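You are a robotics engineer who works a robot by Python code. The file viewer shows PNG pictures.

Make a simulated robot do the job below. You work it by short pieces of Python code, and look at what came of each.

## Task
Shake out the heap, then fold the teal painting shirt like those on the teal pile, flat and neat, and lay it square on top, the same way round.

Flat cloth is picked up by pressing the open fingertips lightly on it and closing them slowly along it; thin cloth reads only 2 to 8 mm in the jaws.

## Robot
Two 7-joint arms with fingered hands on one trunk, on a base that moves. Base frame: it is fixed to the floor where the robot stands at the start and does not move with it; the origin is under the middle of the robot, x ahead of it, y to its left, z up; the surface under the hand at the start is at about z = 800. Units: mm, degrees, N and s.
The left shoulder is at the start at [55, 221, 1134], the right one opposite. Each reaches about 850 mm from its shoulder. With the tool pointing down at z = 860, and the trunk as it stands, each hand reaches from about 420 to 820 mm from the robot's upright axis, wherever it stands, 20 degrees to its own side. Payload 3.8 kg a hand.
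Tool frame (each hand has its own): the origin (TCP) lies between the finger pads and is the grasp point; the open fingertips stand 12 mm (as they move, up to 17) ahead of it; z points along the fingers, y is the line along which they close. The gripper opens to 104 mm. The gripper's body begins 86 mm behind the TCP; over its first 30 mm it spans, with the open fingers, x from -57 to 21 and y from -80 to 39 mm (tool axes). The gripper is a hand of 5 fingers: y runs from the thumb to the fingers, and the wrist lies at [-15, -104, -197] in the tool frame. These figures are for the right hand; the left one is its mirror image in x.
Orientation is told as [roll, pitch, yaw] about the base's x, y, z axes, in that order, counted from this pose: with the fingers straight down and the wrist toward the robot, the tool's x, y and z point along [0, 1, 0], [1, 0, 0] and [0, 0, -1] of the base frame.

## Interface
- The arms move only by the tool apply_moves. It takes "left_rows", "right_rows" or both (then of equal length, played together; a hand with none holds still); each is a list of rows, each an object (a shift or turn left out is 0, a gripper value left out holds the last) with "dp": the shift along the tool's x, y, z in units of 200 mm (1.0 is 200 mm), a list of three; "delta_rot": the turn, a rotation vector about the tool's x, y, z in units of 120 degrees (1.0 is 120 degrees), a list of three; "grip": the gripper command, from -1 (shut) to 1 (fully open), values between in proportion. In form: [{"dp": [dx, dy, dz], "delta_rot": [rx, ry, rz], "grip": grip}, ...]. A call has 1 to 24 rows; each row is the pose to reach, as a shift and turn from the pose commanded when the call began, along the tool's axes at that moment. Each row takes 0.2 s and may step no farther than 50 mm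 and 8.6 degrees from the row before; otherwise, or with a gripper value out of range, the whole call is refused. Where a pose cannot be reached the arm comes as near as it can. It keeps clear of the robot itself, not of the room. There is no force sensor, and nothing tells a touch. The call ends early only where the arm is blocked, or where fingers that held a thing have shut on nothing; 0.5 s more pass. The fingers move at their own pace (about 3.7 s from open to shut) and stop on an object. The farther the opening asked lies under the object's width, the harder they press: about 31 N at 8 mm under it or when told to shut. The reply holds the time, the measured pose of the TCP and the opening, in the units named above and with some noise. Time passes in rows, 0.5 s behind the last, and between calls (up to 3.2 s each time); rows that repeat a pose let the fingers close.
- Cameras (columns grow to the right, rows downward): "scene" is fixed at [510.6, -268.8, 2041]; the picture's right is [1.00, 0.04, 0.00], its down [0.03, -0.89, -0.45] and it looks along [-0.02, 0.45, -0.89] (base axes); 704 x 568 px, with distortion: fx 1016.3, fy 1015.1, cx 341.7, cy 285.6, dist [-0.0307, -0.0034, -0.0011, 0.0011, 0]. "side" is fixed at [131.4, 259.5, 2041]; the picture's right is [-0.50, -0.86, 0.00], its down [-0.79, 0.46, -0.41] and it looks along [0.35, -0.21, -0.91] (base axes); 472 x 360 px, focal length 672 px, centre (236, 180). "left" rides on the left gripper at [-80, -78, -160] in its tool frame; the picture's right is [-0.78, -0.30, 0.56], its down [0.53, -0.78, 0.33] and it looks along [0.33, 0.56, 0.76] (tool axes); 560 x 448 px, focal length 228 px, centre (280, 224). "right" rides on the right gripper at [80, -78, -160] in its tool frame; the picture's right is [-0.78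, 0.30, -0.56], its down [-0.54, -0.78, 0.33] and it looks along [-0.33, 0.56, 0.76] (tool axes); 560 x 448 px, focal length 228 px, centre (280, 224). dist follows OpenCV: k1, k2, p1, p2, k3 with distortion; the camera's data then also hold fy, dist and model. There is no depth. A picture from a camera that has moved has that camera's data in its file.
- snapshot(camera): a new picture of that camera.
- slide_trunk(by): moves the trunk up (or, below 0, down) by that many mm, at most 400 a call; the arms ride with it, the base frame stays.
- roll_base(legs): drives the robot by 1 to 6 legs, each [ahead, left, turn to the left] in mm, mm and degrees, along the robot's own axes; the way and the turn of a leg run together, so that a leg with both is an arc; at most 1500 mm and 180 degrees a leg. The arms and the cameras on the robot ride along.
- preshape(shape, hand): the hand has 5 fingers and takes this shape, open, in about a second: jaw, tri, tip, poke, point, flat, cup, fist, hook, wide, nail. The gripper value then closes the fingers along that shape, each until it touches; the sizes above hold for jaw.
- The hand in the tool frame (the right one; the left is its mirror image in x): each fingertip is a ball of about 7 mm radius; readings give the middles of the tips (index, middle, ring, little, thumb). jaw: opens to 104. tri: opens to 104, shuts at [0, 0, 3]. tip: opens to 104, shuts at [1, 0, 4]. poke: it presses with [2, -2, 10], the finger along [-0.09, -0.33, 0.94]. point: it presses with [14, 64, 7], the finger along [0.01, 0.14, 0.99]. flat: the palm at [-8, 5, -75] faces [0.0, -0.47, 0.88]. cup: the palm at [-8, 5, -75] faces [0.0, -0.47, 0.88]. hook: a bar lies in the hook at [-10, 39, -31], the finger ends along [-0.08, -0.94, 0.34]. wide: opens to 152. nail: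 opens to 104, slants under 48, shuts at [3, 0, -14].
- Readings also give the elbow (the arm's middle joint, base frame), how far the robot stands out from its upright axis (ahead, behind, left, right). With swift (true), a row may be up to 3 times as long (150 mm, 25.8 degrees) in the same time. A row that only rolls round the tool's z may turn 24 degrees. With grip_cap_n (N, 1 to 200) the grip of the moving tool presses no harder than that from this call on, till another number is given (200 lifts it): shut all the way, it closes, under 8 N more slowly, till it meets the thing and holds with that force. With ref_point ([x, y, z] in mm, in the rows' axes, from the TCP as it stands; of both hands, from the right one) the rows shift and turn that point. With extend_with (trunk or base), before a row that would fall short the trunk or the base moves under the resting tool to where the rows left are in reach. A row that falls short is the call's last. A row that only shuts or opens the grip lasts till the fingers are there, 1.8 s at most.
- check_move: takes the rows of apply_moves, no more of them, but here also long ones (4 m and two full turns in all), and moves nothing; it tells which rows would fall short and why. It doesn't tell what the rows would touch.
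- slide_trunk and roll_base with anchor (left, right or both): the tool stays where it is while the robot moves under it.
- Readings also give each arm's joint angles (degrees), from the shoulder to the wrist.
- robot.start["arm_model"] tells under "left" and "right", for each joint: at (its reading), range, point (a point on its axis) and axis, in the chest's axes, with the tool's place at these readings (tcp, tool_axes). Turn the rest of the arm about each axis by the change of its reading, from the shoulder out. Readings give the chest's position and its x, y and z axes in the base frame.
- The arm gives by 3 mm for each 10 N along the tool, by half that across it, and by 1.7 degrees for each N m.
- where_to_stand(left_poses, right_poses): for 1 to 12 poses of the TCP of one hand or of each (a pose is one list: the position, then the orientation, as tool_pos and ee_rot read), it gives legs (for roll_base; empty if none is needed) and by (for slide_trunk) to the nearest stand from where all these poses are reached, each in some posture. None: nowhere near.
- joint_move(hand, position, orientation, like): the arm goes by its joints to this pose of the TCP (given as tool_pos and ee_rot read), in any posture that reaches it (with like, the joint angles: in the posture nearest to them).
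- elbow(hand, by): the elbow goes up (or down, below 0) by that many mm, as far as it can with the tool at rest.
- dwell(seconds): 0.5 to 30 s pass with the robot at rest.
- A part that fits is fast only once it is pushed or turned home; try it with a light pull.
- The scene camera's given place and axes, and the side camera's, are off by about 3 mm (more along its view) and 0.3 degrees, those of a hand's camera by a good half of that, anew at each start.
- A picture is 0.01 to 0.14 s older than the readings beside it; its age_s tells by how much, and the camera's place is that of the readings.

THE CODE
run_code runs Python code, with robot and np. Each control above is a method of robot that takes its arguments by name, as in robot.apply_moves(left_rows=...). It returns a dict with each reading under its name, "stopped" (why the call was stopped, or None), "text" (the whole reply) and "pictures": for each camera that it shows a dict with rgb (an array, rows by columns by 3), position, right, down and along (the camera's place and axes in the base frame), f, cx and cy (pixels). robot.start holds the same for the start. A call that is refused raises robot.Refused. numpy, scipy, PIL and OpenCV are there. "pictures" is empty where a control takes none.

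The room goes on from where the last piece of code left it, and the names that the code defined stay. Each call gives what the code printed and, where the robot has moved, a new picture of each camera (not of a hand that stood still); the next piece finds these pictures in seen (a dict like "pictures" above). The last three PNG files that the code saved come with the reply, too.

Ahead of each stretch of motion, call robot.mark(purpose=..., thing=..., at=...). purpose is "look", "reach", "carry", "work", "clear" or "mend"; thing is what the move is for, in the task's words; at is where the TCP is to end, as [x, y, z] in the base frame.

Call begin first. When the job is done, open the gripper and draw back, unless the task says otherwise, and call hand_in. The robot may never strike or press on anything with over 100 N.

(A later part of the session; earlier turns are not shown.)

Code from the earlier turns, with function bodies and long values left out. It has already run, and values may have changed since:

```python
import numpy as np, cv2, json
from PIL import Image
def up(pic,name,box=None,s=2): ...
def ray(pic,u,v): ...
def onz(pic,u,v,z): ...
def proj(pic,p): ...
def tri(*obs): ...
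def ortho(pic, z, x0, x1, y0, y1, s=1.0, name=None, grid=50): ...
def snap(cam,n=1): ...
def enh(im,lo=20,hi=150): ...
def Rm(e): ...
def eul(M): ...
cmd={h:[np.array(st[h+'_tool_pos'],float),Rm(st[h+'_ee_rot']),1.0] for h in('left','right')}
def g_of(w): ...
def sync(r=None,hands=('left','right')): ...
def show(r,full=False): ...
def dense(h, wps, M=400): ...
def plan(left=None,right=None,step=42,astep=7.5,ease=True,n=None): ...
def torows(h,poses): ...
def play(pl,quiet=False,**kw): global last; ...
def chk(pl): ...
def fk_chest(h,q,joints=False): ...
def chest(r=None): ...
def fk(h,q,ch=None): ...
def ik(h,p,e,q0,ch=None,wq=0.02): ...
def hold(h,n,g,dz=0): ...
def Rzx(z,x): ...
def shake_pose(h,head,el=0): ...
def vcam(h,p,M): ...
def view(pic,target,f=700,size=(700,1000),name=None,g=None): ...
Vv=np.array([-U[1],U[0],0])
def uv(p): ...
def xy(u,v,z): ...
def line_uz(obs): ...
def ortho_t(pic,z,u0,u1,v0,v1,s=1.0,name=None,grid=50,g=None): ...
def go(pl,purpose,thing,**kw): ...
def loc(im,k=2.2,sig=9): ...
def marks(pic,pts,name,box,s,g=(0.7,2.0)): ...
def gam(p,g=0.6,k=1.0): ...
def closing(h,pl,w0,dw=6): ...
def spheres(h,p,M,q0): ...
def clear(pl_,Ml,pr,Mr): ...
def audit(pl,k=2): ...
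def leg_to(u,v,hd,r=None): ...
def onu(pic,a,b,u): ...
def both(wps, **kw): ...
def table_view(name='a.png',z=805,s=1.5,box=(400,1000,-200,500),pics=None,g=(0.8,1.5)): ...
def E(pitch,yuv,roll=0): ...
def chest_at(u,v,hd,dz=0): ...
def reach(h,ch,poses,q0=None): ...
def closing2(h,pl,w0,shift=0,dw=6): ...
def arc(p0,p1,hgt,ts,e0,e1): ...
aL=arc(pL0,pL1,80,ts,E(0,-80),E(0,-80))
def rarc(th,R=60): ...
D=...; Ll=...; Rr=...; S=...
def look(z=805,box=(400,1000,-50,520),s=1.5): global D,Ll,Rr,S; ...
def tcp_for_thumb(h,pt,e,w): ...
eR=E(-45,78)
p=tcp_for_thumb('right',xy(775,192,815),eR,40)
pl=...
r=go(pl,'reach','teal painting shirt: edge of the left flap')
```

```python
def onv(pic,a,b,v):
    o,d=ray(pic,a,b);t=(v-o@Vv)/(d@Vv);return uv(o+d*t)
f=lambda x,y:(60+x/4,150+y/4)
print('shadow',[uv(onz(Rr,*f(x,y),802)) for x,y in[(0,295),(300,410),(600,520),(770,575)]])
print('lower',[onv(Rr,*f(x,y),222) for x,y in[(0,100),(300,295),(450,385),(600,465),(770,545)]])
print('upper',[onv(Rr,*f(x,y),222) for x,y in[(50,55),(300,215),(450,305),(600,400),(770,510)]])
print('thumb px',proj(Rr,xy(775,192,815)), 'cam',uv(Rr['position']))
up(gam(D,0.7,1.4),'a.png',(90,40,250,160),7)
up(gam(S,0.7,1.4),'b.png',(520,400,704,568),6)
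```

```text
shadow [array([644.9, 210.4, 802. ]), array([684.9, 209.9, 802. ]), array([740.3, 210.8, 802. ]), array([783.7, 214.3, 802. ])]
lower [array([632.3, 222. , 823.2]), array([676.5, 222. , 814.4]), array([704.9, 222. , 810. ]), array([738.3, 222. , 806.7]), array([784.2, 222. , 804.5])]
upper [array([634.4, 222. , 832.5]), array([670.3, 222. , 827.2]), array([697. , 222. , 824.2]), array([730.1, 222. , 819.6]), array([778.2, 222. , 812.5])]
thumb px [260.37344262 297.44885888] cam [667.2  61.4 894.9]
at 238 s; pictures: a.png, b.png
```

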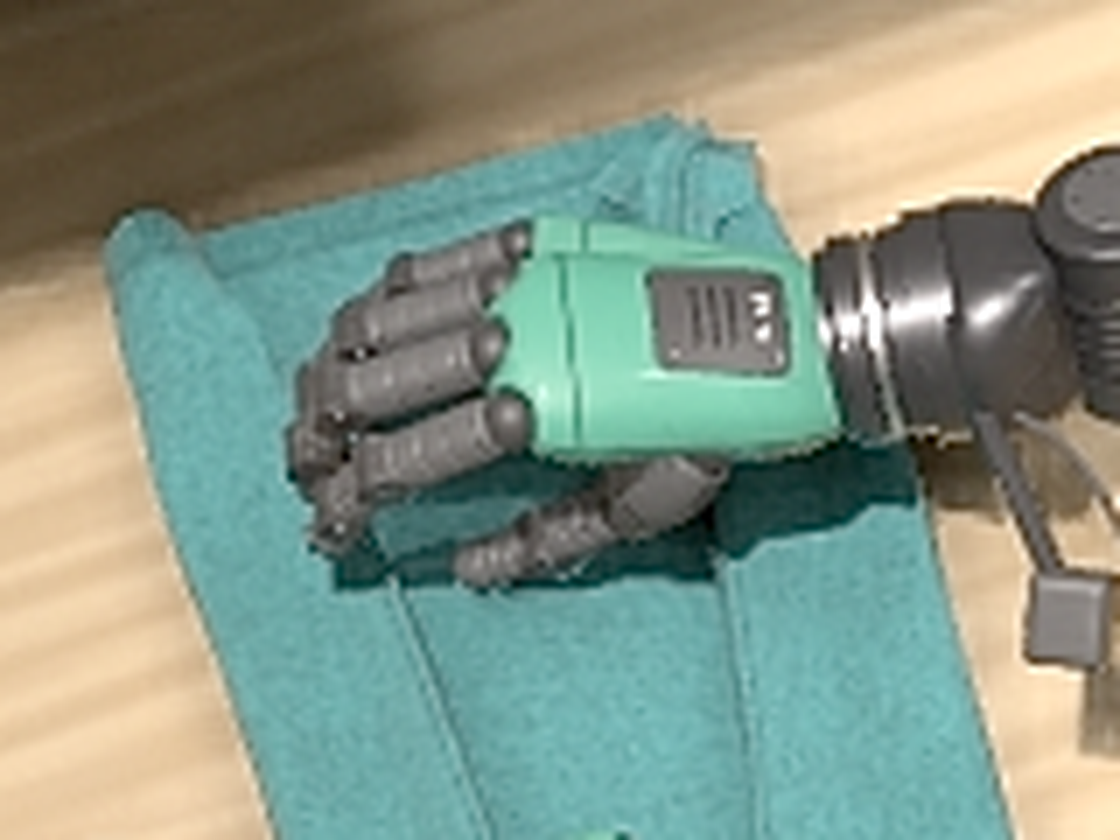

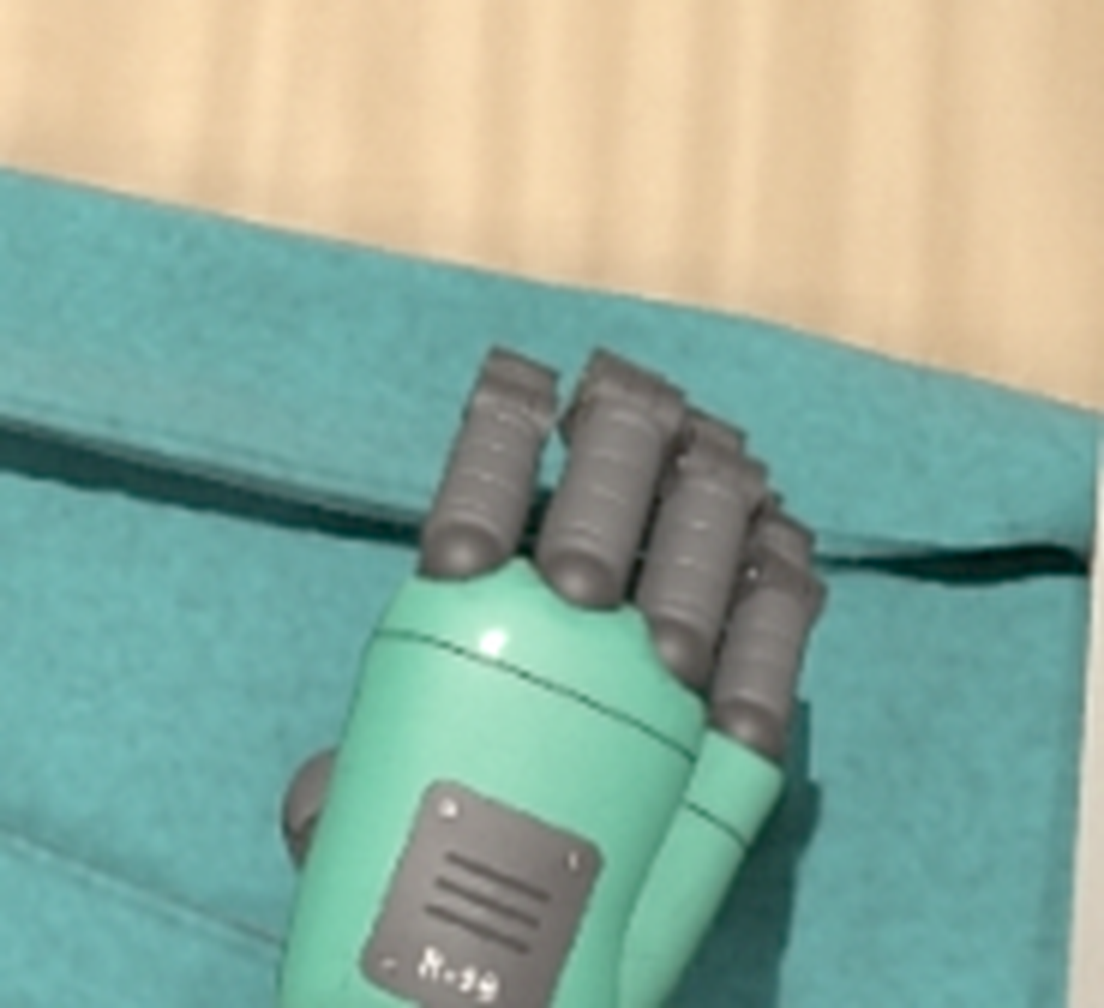

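```python
T=lambda u,v,z,w=40,e=eR:(tcp_for_thumb('right',xy(u,v,z),e,w),e,w)
pl=plan(right=[T(725,192,814),T(694,203,812),T(692,222,811.5),T(704,234,811.5),T(745,237,812),T(800,239,812.5),T(850,243,813)],step=20)
r=go(pl,'work','teal painting shirt: unroll the edge of the left flap')
if r: 
    look();up(gam(Rr,0.6,1.6),'c.png',(60,150,360,400),4)
```

```text
["right joints allow a turn about the tool's z of: [50.0, -40.0]"]
t 241.4 stopped None
  left [574.3, 107.2, 883.9] [0.0, 0.3, -90.2] w 1.7 err [ 0.1  0.2 -0.1] q [58.3, 3.6, -63.0, 102.5, 64.8, -82.0, -21.3] elb [448.0, 479.1, 953.9]
  right [886.8, 106.8, 834.0] [0.3, -44.9, 67.8] w 40.5 err [ 0.7  0.2 -0.9] q [40.9, 40.9, -26.2, 61.4, 131.6, -56.0, -91.6] elb [499.0, -140.0, 954.0]
at 242 s; pictures: scene, right, side, a.png, b.png, c.png
```

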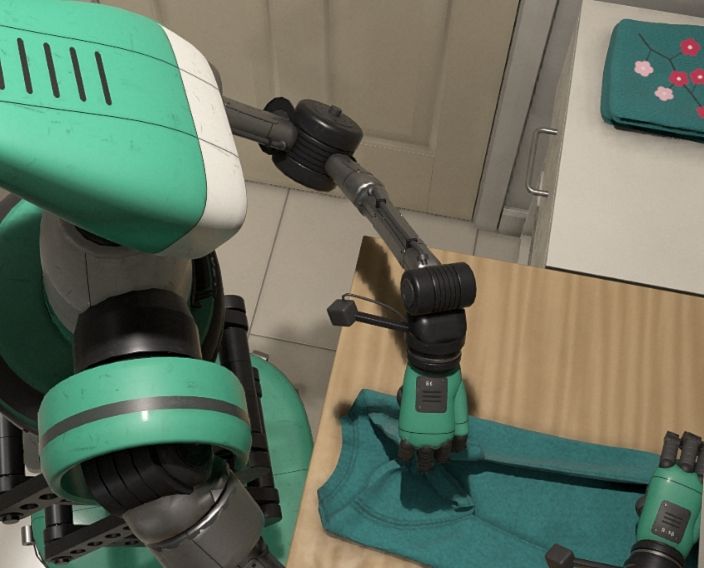

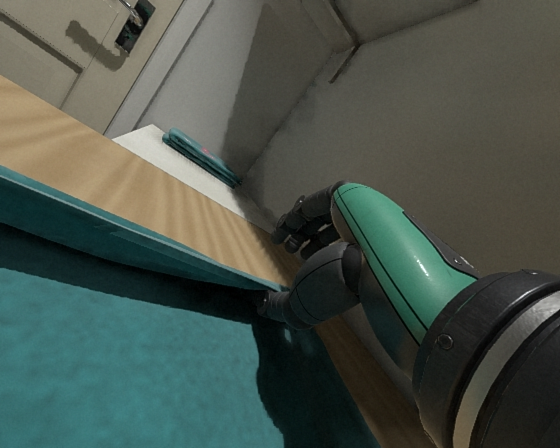

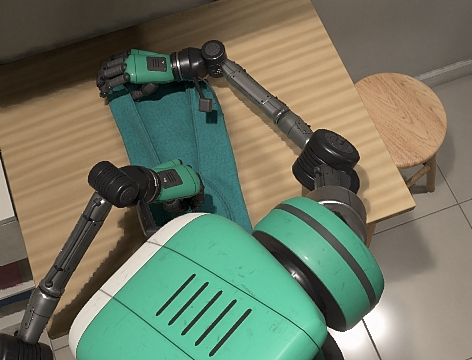

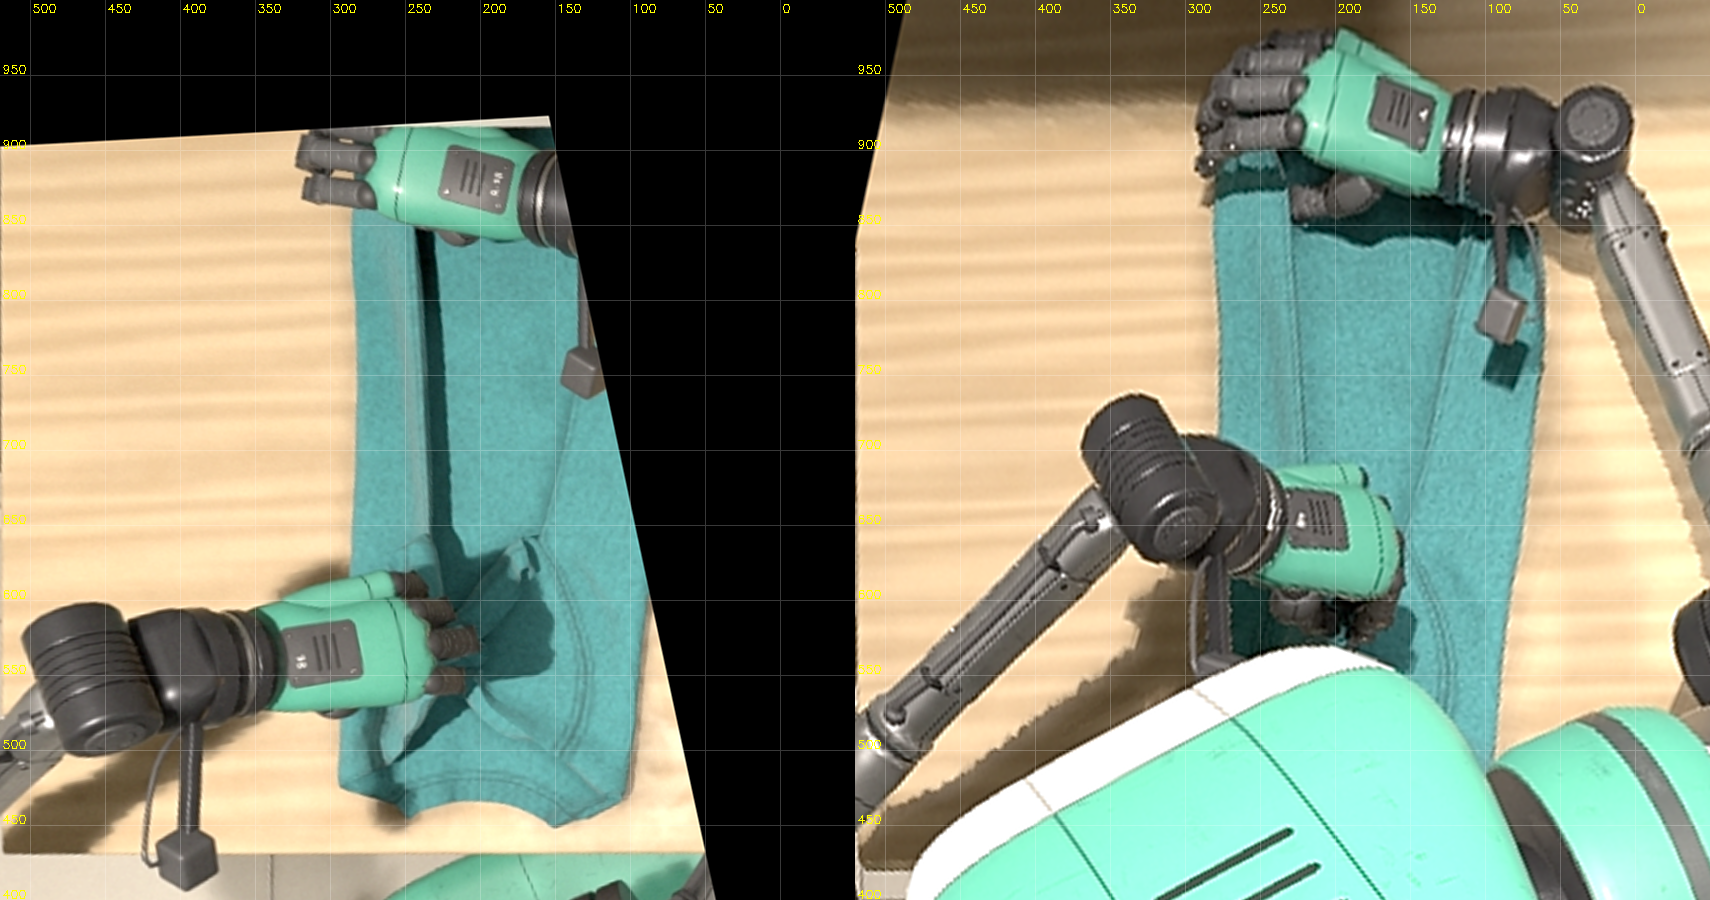

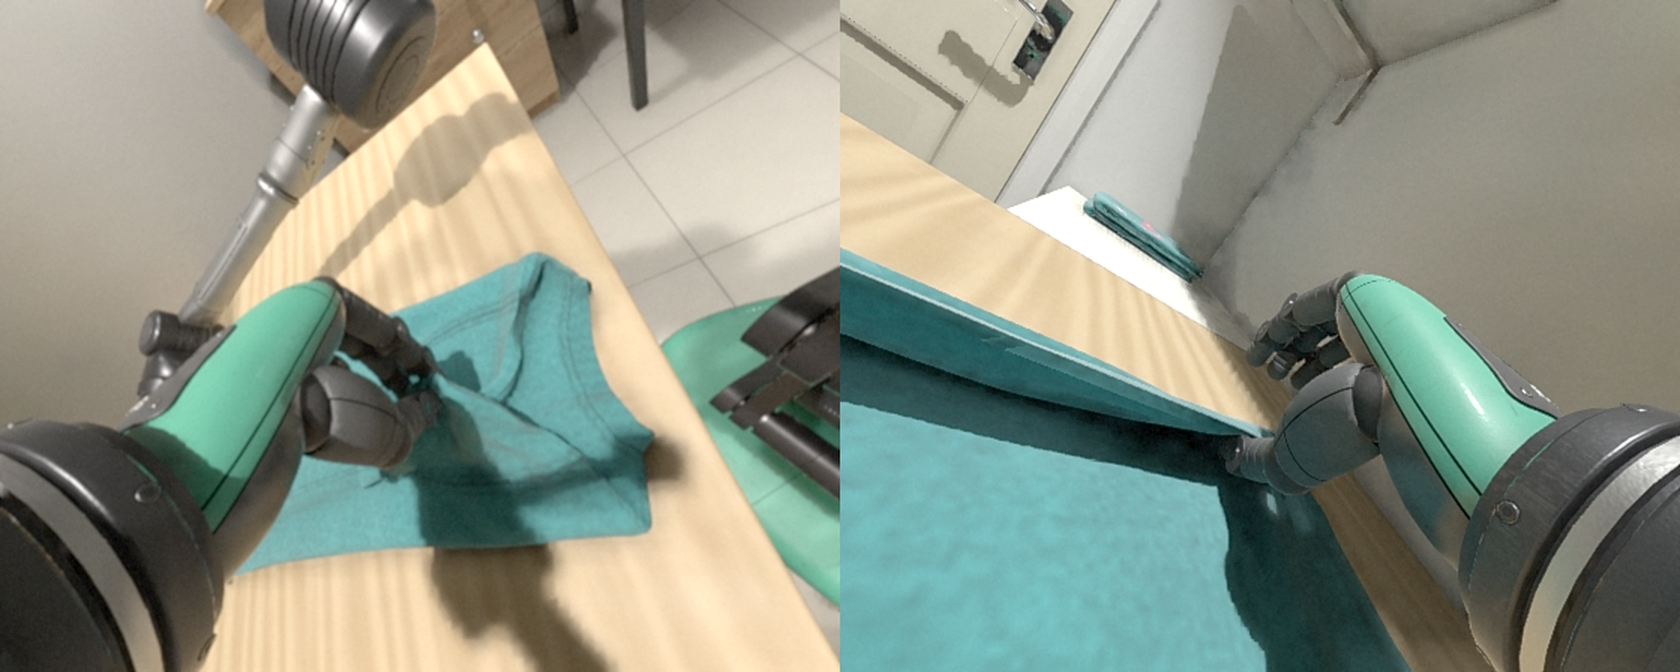

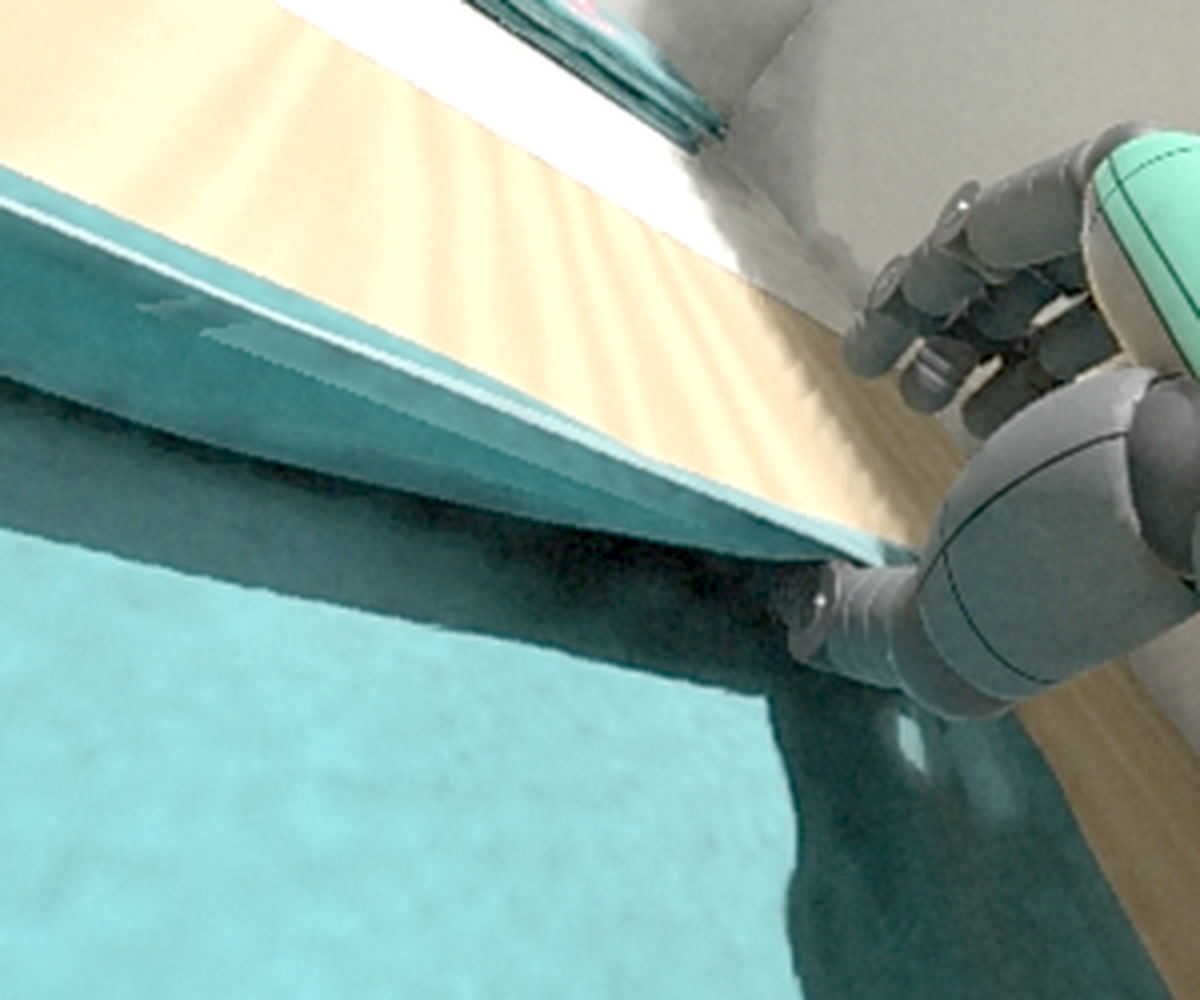

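```python
pl=plan(right=[T(868,247,813.5),T(884,250,814)],step=14)
for w in [34,28,22,16,10,4,0,0]:
    p_,e_,_=T(884,250,814,max(w,3));pl['right'].append((p_,Rm(e_),g_of(w)))
r=go(pl,'reach','teal painting shirt: hem corner of the left flap')
if r: 
    look();up(gam(Rr,0.6,1.6),'c.png',(160,190,360,370),5)
```

```text
["right joints allow a turn about the tool's z of: [50.0, -10.0]"]
t 245.0 stopped None
  left [574.3, 107.2, 883.9] [0.0, 0.3, -90.2] w 1.7 err [ 0.1  0.2 -0.1] q [58.2, 3.7, -63.1, 102.4, 64.8, -81.9, -21.4] elb [448.0, 479.0, 954.8]
  right [916.4, 95.9, 822.8] [0.1, -44.9, 67.8] w 2.1 err [ 0.5  0.5 -0. ] q [50.1, 35.7, -28.6, 44.4, 131.5, -62.7, -97.3] elb [529.9, -110.1, 968.2]
at 245 s; pictures: scene, right, side, a.png, b.png, c.png
```

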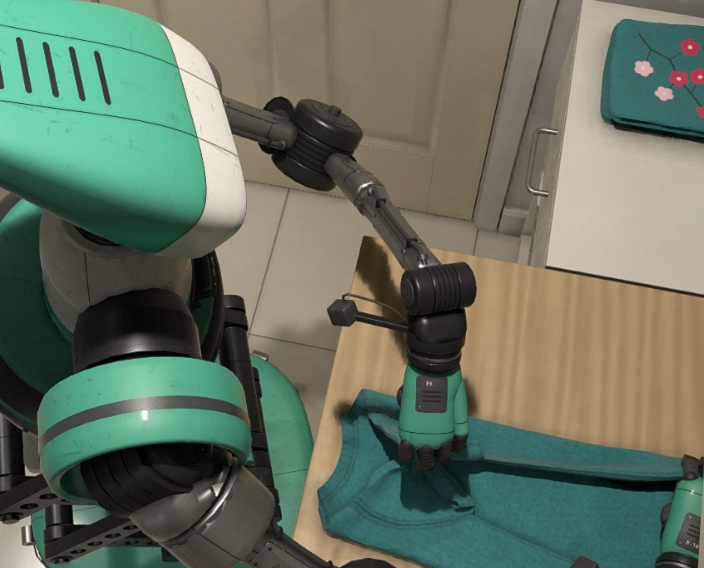

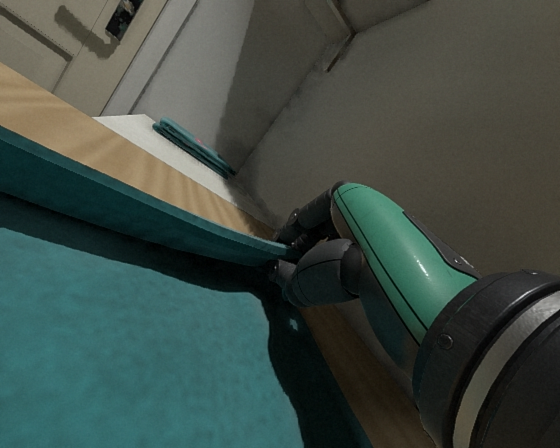

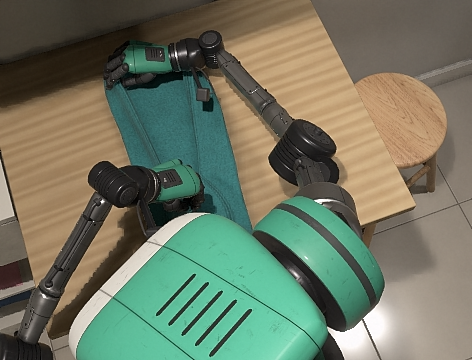

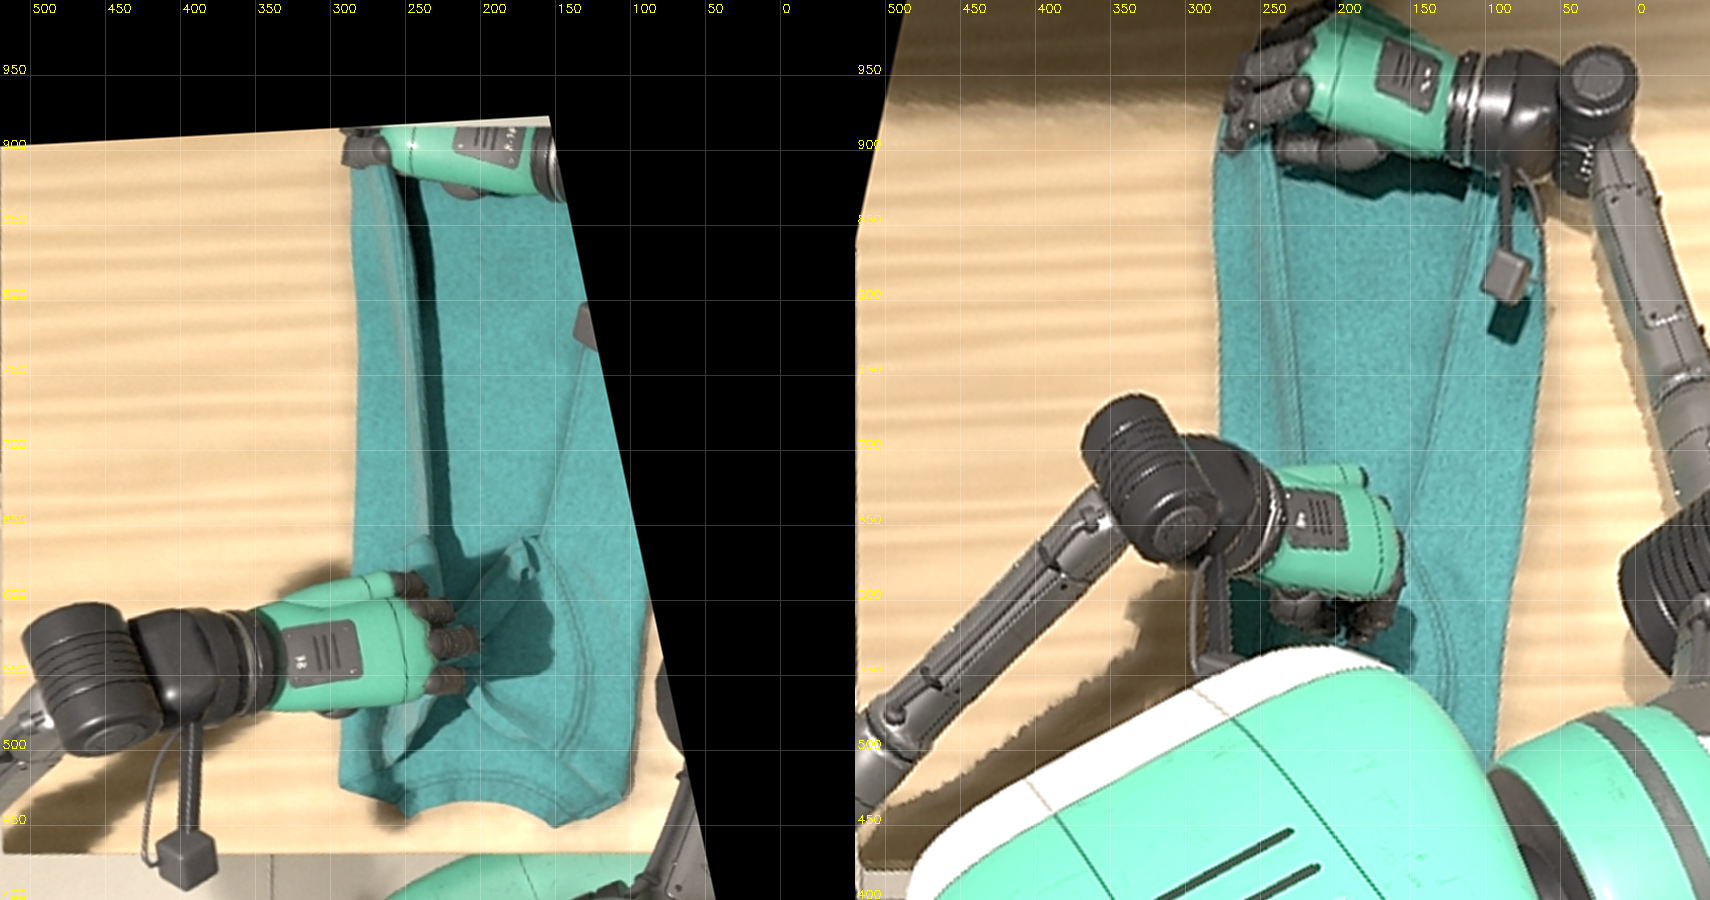

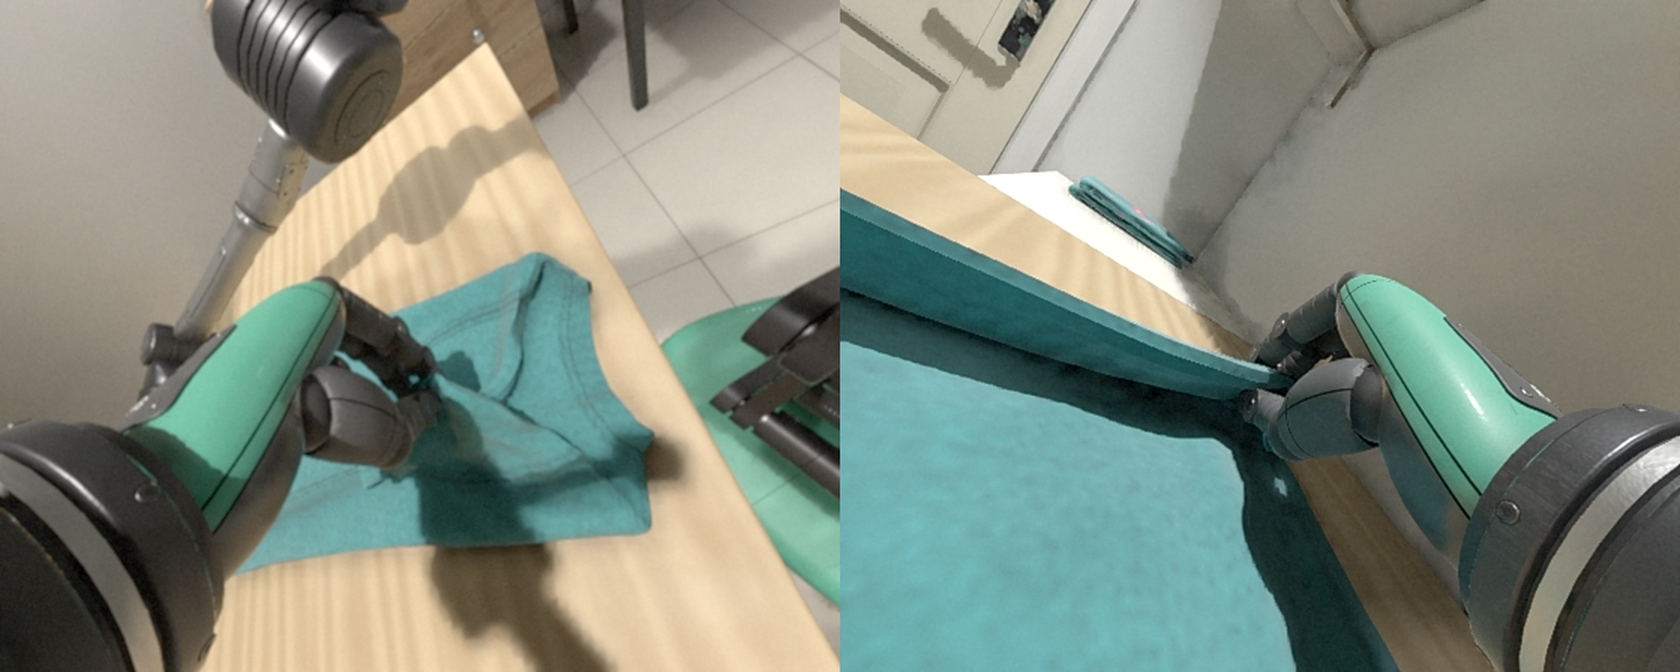

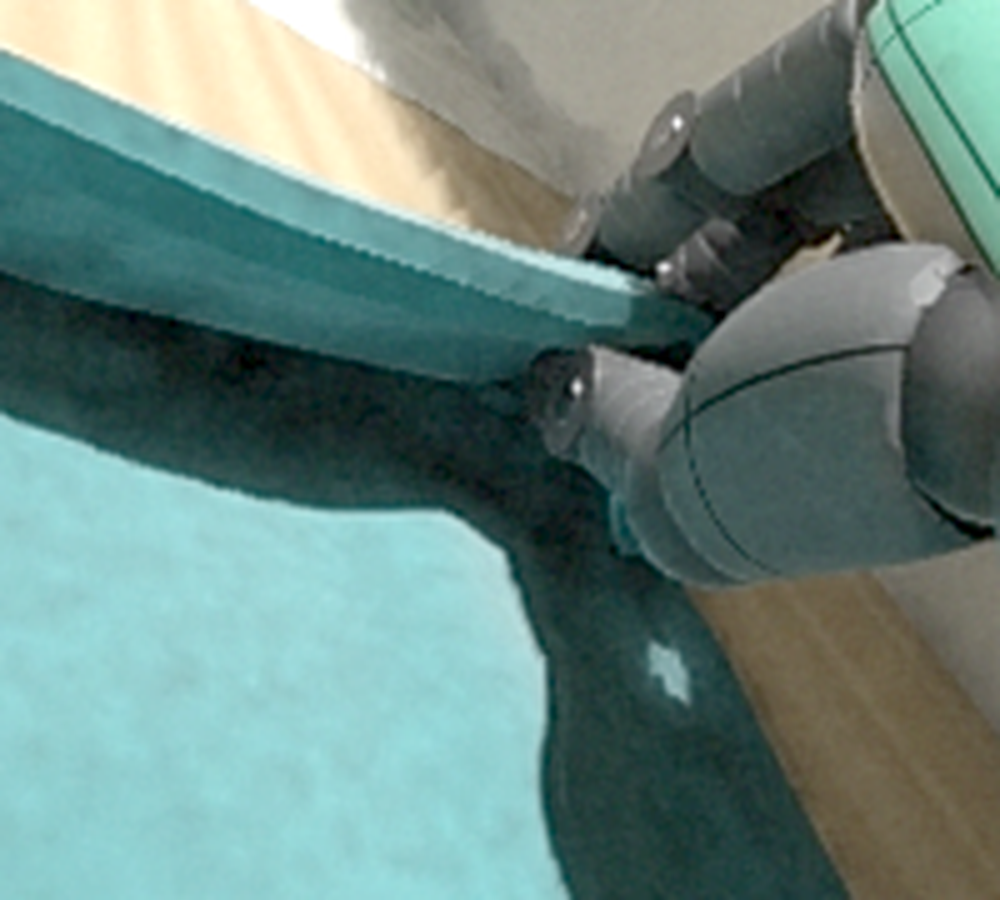

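```python
print(uv(cmd['right'][0]))
pl=plan(left=[(xy(545.5,197,874),None,0),(xy(544.5,187,858),None,0),(xy(544,180,838),None,0)],
        right=[(xy(883.5,243,830),None,0),(xy(882,227,831),None,0),(xy(880.5,211,824),None,0)],step=12)
r=go(pl,'work','teal painting shirt: fold the left side in')
if r: 
    look();up(gam(Rr,0.6,1.6),'c.png',(60,150,360,400),4)
```

```text
[885.  254.5 822.8]
["left joints allow a turn about the tool's z of: [80.0, -100.0]", "right joints allow a turn about the tool's z of: [60.0, -10.0]"]
t 246.8 stopped None
  left [567.8, 81.9, 838.5] [0.0, 0.3, -90.2] w 1.7 err [0.7 0.1 0.5] q [54.9, 1.6, -67.8, 98.3, 60.3, -76.6, -22.7] elb [437.9, 465.0, 941.1]
  right [904.1, 53.1, 823.2] [0.1, -44.9, 67.7] w 0.6 err [ 0.2 -0.2 -0.8] q [47.1, 39.6, -25.7, 45.5, 132.7, -66.4, -97.8] elb [518.1, -131.1, 969.0]
at 247 s; pictures: scene, right, left, side, a.png, b.png, c.png
```

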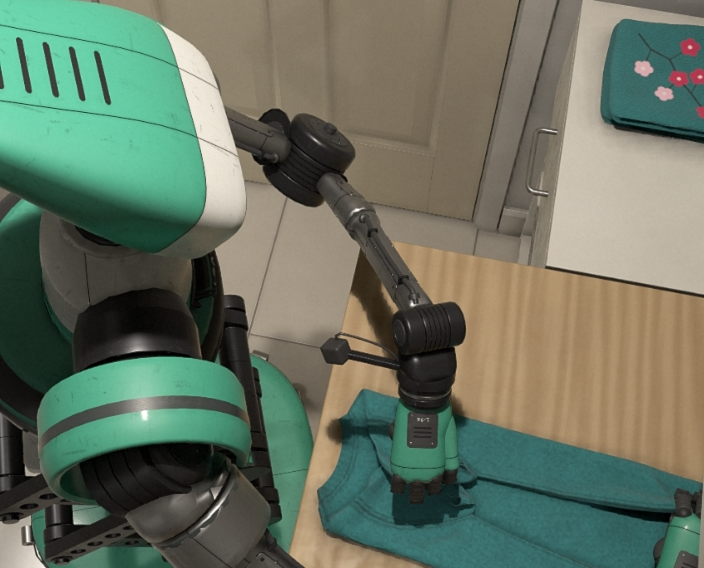

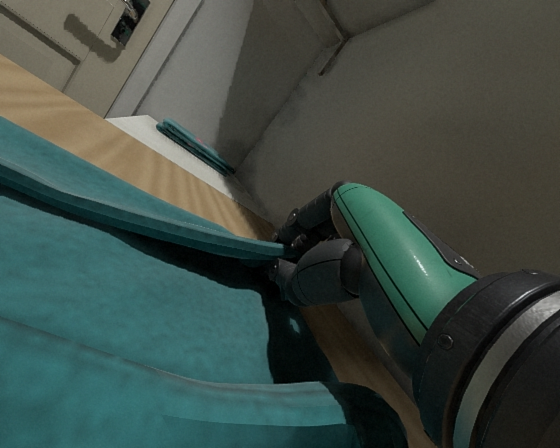

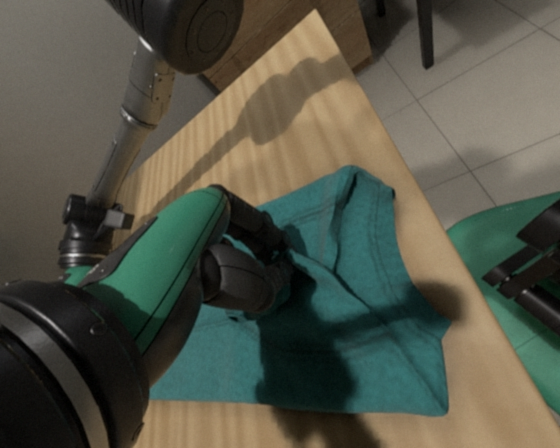

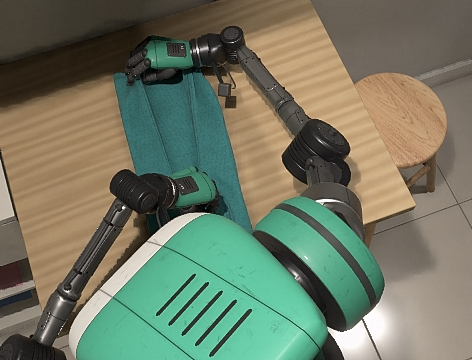

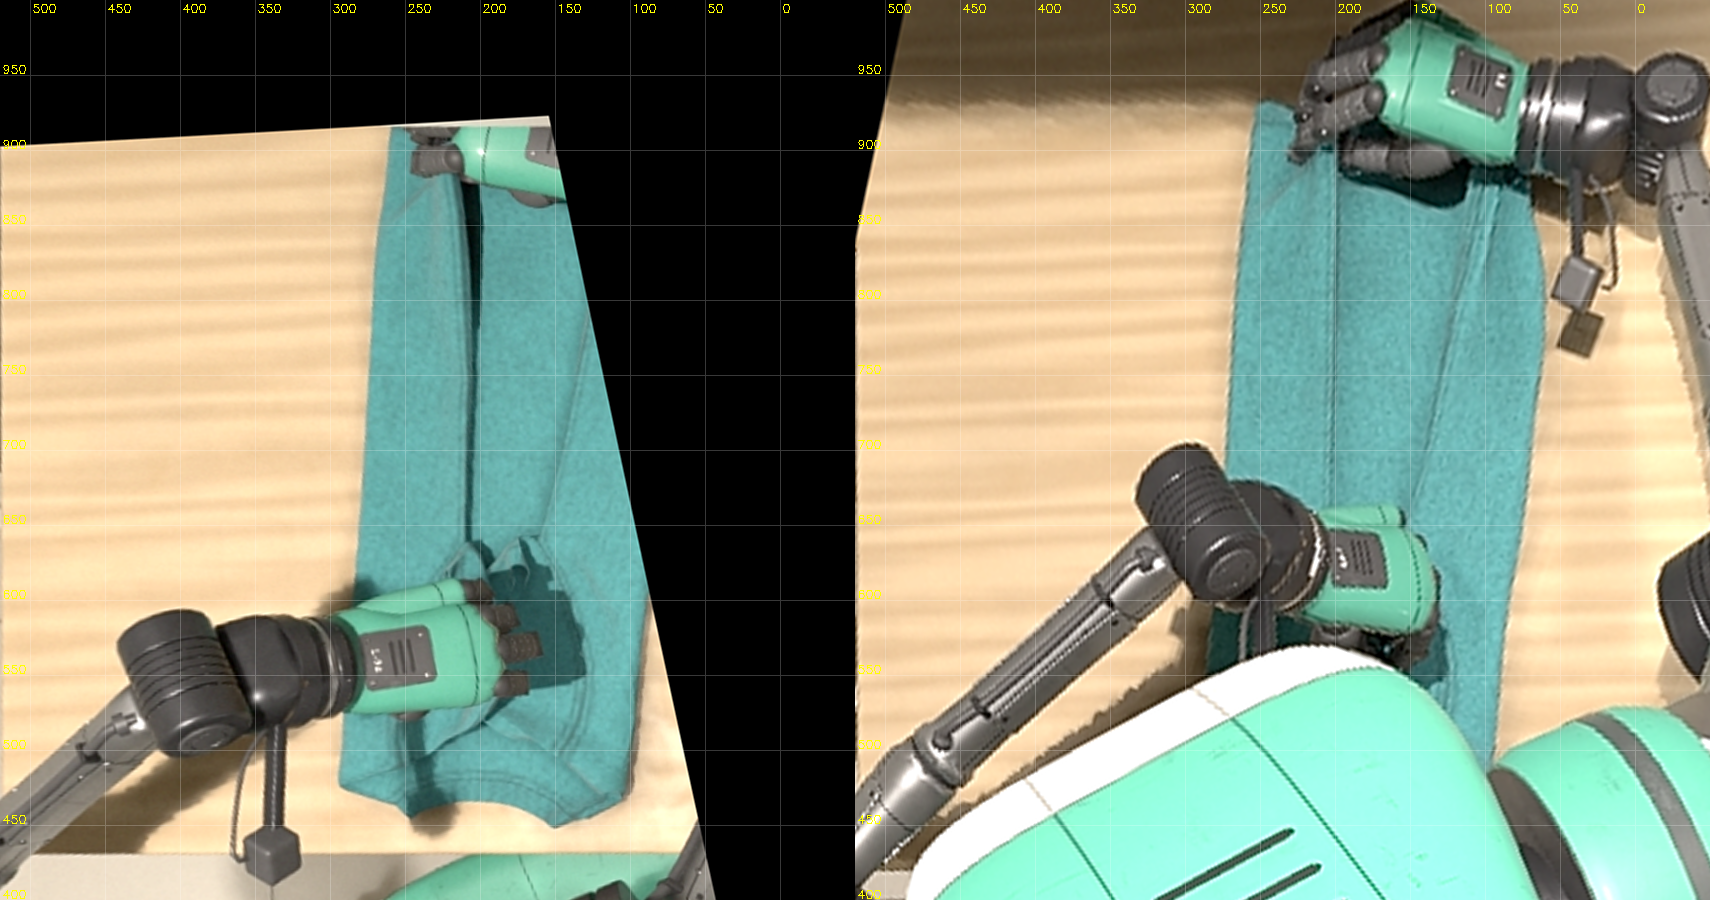

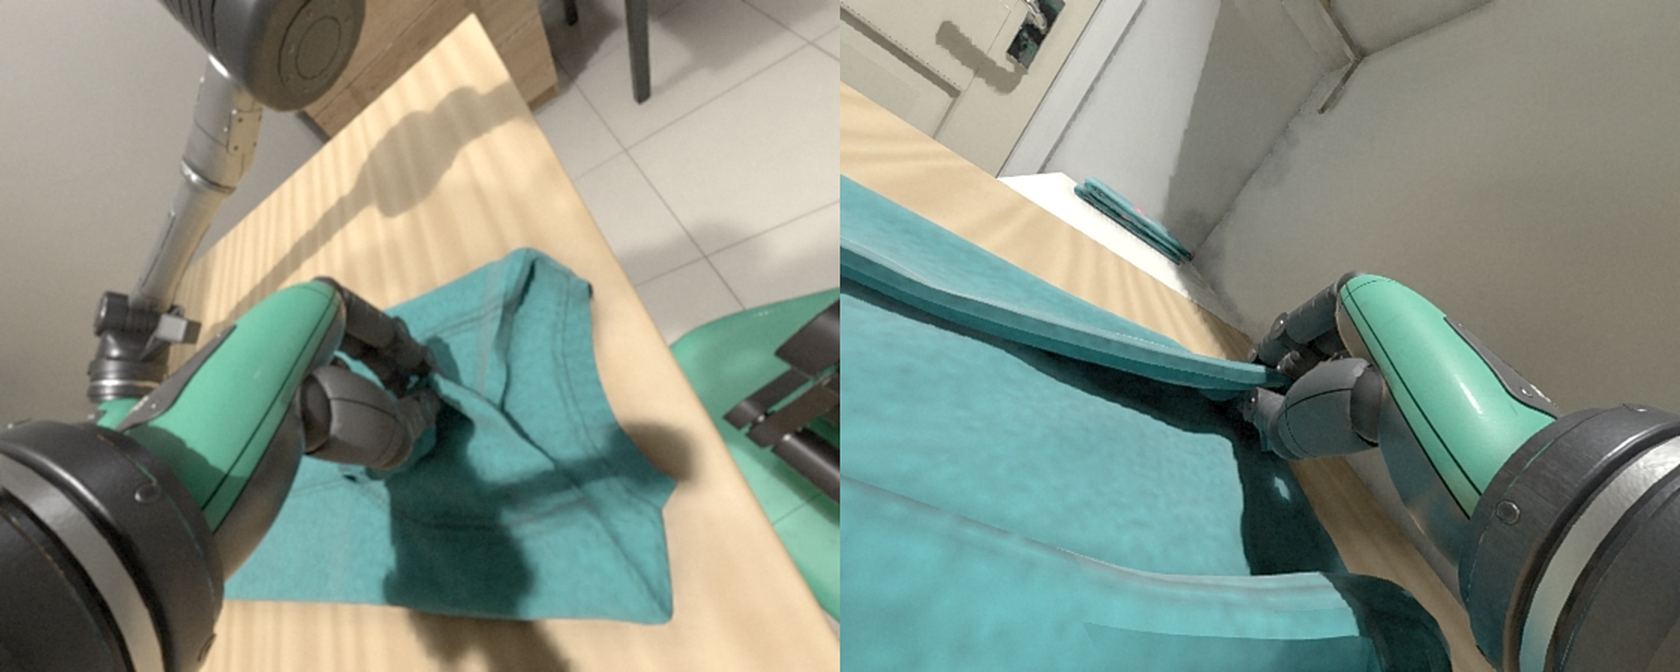

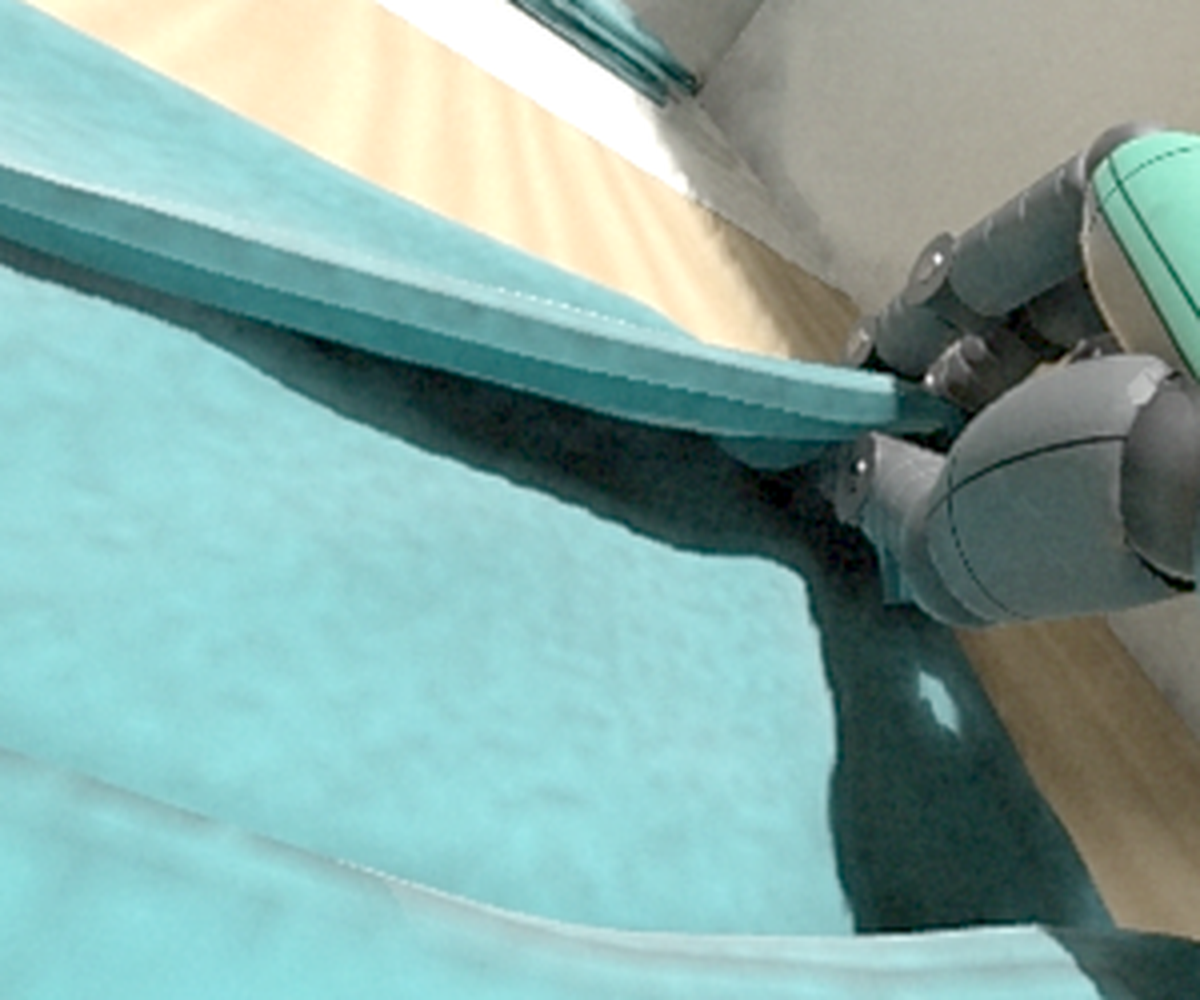

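```python
th=cmd['right'][0]+cmd['right'][1]@np.array([0,-9.5,3.]);tu,tv,tz=uv(th);print(tu,tv,tz)
pl={'left':[],'right':[]}
eL=cmd['left'][1]
for i,w in enumerate([6,12,18,24]):
    p_,e_,_=T(tu,tv-1.5*i,tz-0.5*i,w);pl['right'].append((p_,Rm(e_),g_of(w)))
    pl['left'].append((xy(544,180-1.5*(i+1),837-1.3*(i+1)),eL,g_of(w)))
r=go(pl,'clear','teal painting shirt: let go of the left flap',quiet=True)
pl=plan(left=[(xy(543,160,831),None,24),(xy(542,140,831),None,24),(xy(542,130,850),None,24),(xy(545,170,905),None,24),(xy(550,260,930),E(0,-70),24)],
        right=[T(tu-1,tv-16,tz-1,24),T(tu-3,tv-34,tz+1,24),T(tu-5,tv-48,tz+18,24),(xy(860,135,880),E(-30,68),24),(xy(845,90,900),E(-15,55),24)],step=30)
audit(pl,3)
r=go(pl,'clear','teal painting shirt: let go of the left flap')
if r: 
    look();up(gam(Rr,0.6,1.6),'c.png',None,2.5)
```

```text
879.5 206.5 815.2
["left joints allow a turn about the tool's z of: [80.0, -100.0]", "right joints allow a turn about the tool's z of: [50.0, -10.0]"]
[543.  159.9 831. ] [881.  202.2 830.5] sep 341 (106, (2, 9), 0.0, 0.0)
[543.3 146.7 884.8] [867.8 149.9 869.1] sep 325 (141, (2, 6), 0.0, 0.1)
[547.8 218.1 924.7] [850.2 108.1 894.2] sep 323 (160, (2, 6), 0.0, 0.2)
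[550. 260. 930.] [845.  90. 900.] sep 342 (187, (2, 6), 0.0, 0.2)
["left joints allow a turn about the tool's z of: [160.0, -170.0]", "right joints allow a turn about the tool's z of: [20.0, -140.0]"]
t 250.9 stopped None
  left [587.3, 159.6, 929.9] [0.1, -0.1, -80.0] w 25.3 err [ 0.2  0.1 -0.1] q [72.2, 17.0, -67.2, 111.0, 74.7, -74.5, -7.5] elb [463.1, 551.8, 1016.9]
  right [848.2, -60.2, 900.3] [0.0, -15.1, 45.1] w 23.8 err [ 0.5 -0.6  0.3] q [39.3, 80.4, -35.2, 91.6, 112.5, -41.0, -40.5] elb [434.0, -262.1, 1091.9]
at 251 s; pictures: scene, right, left, side, a.png, b.png, c.png
```

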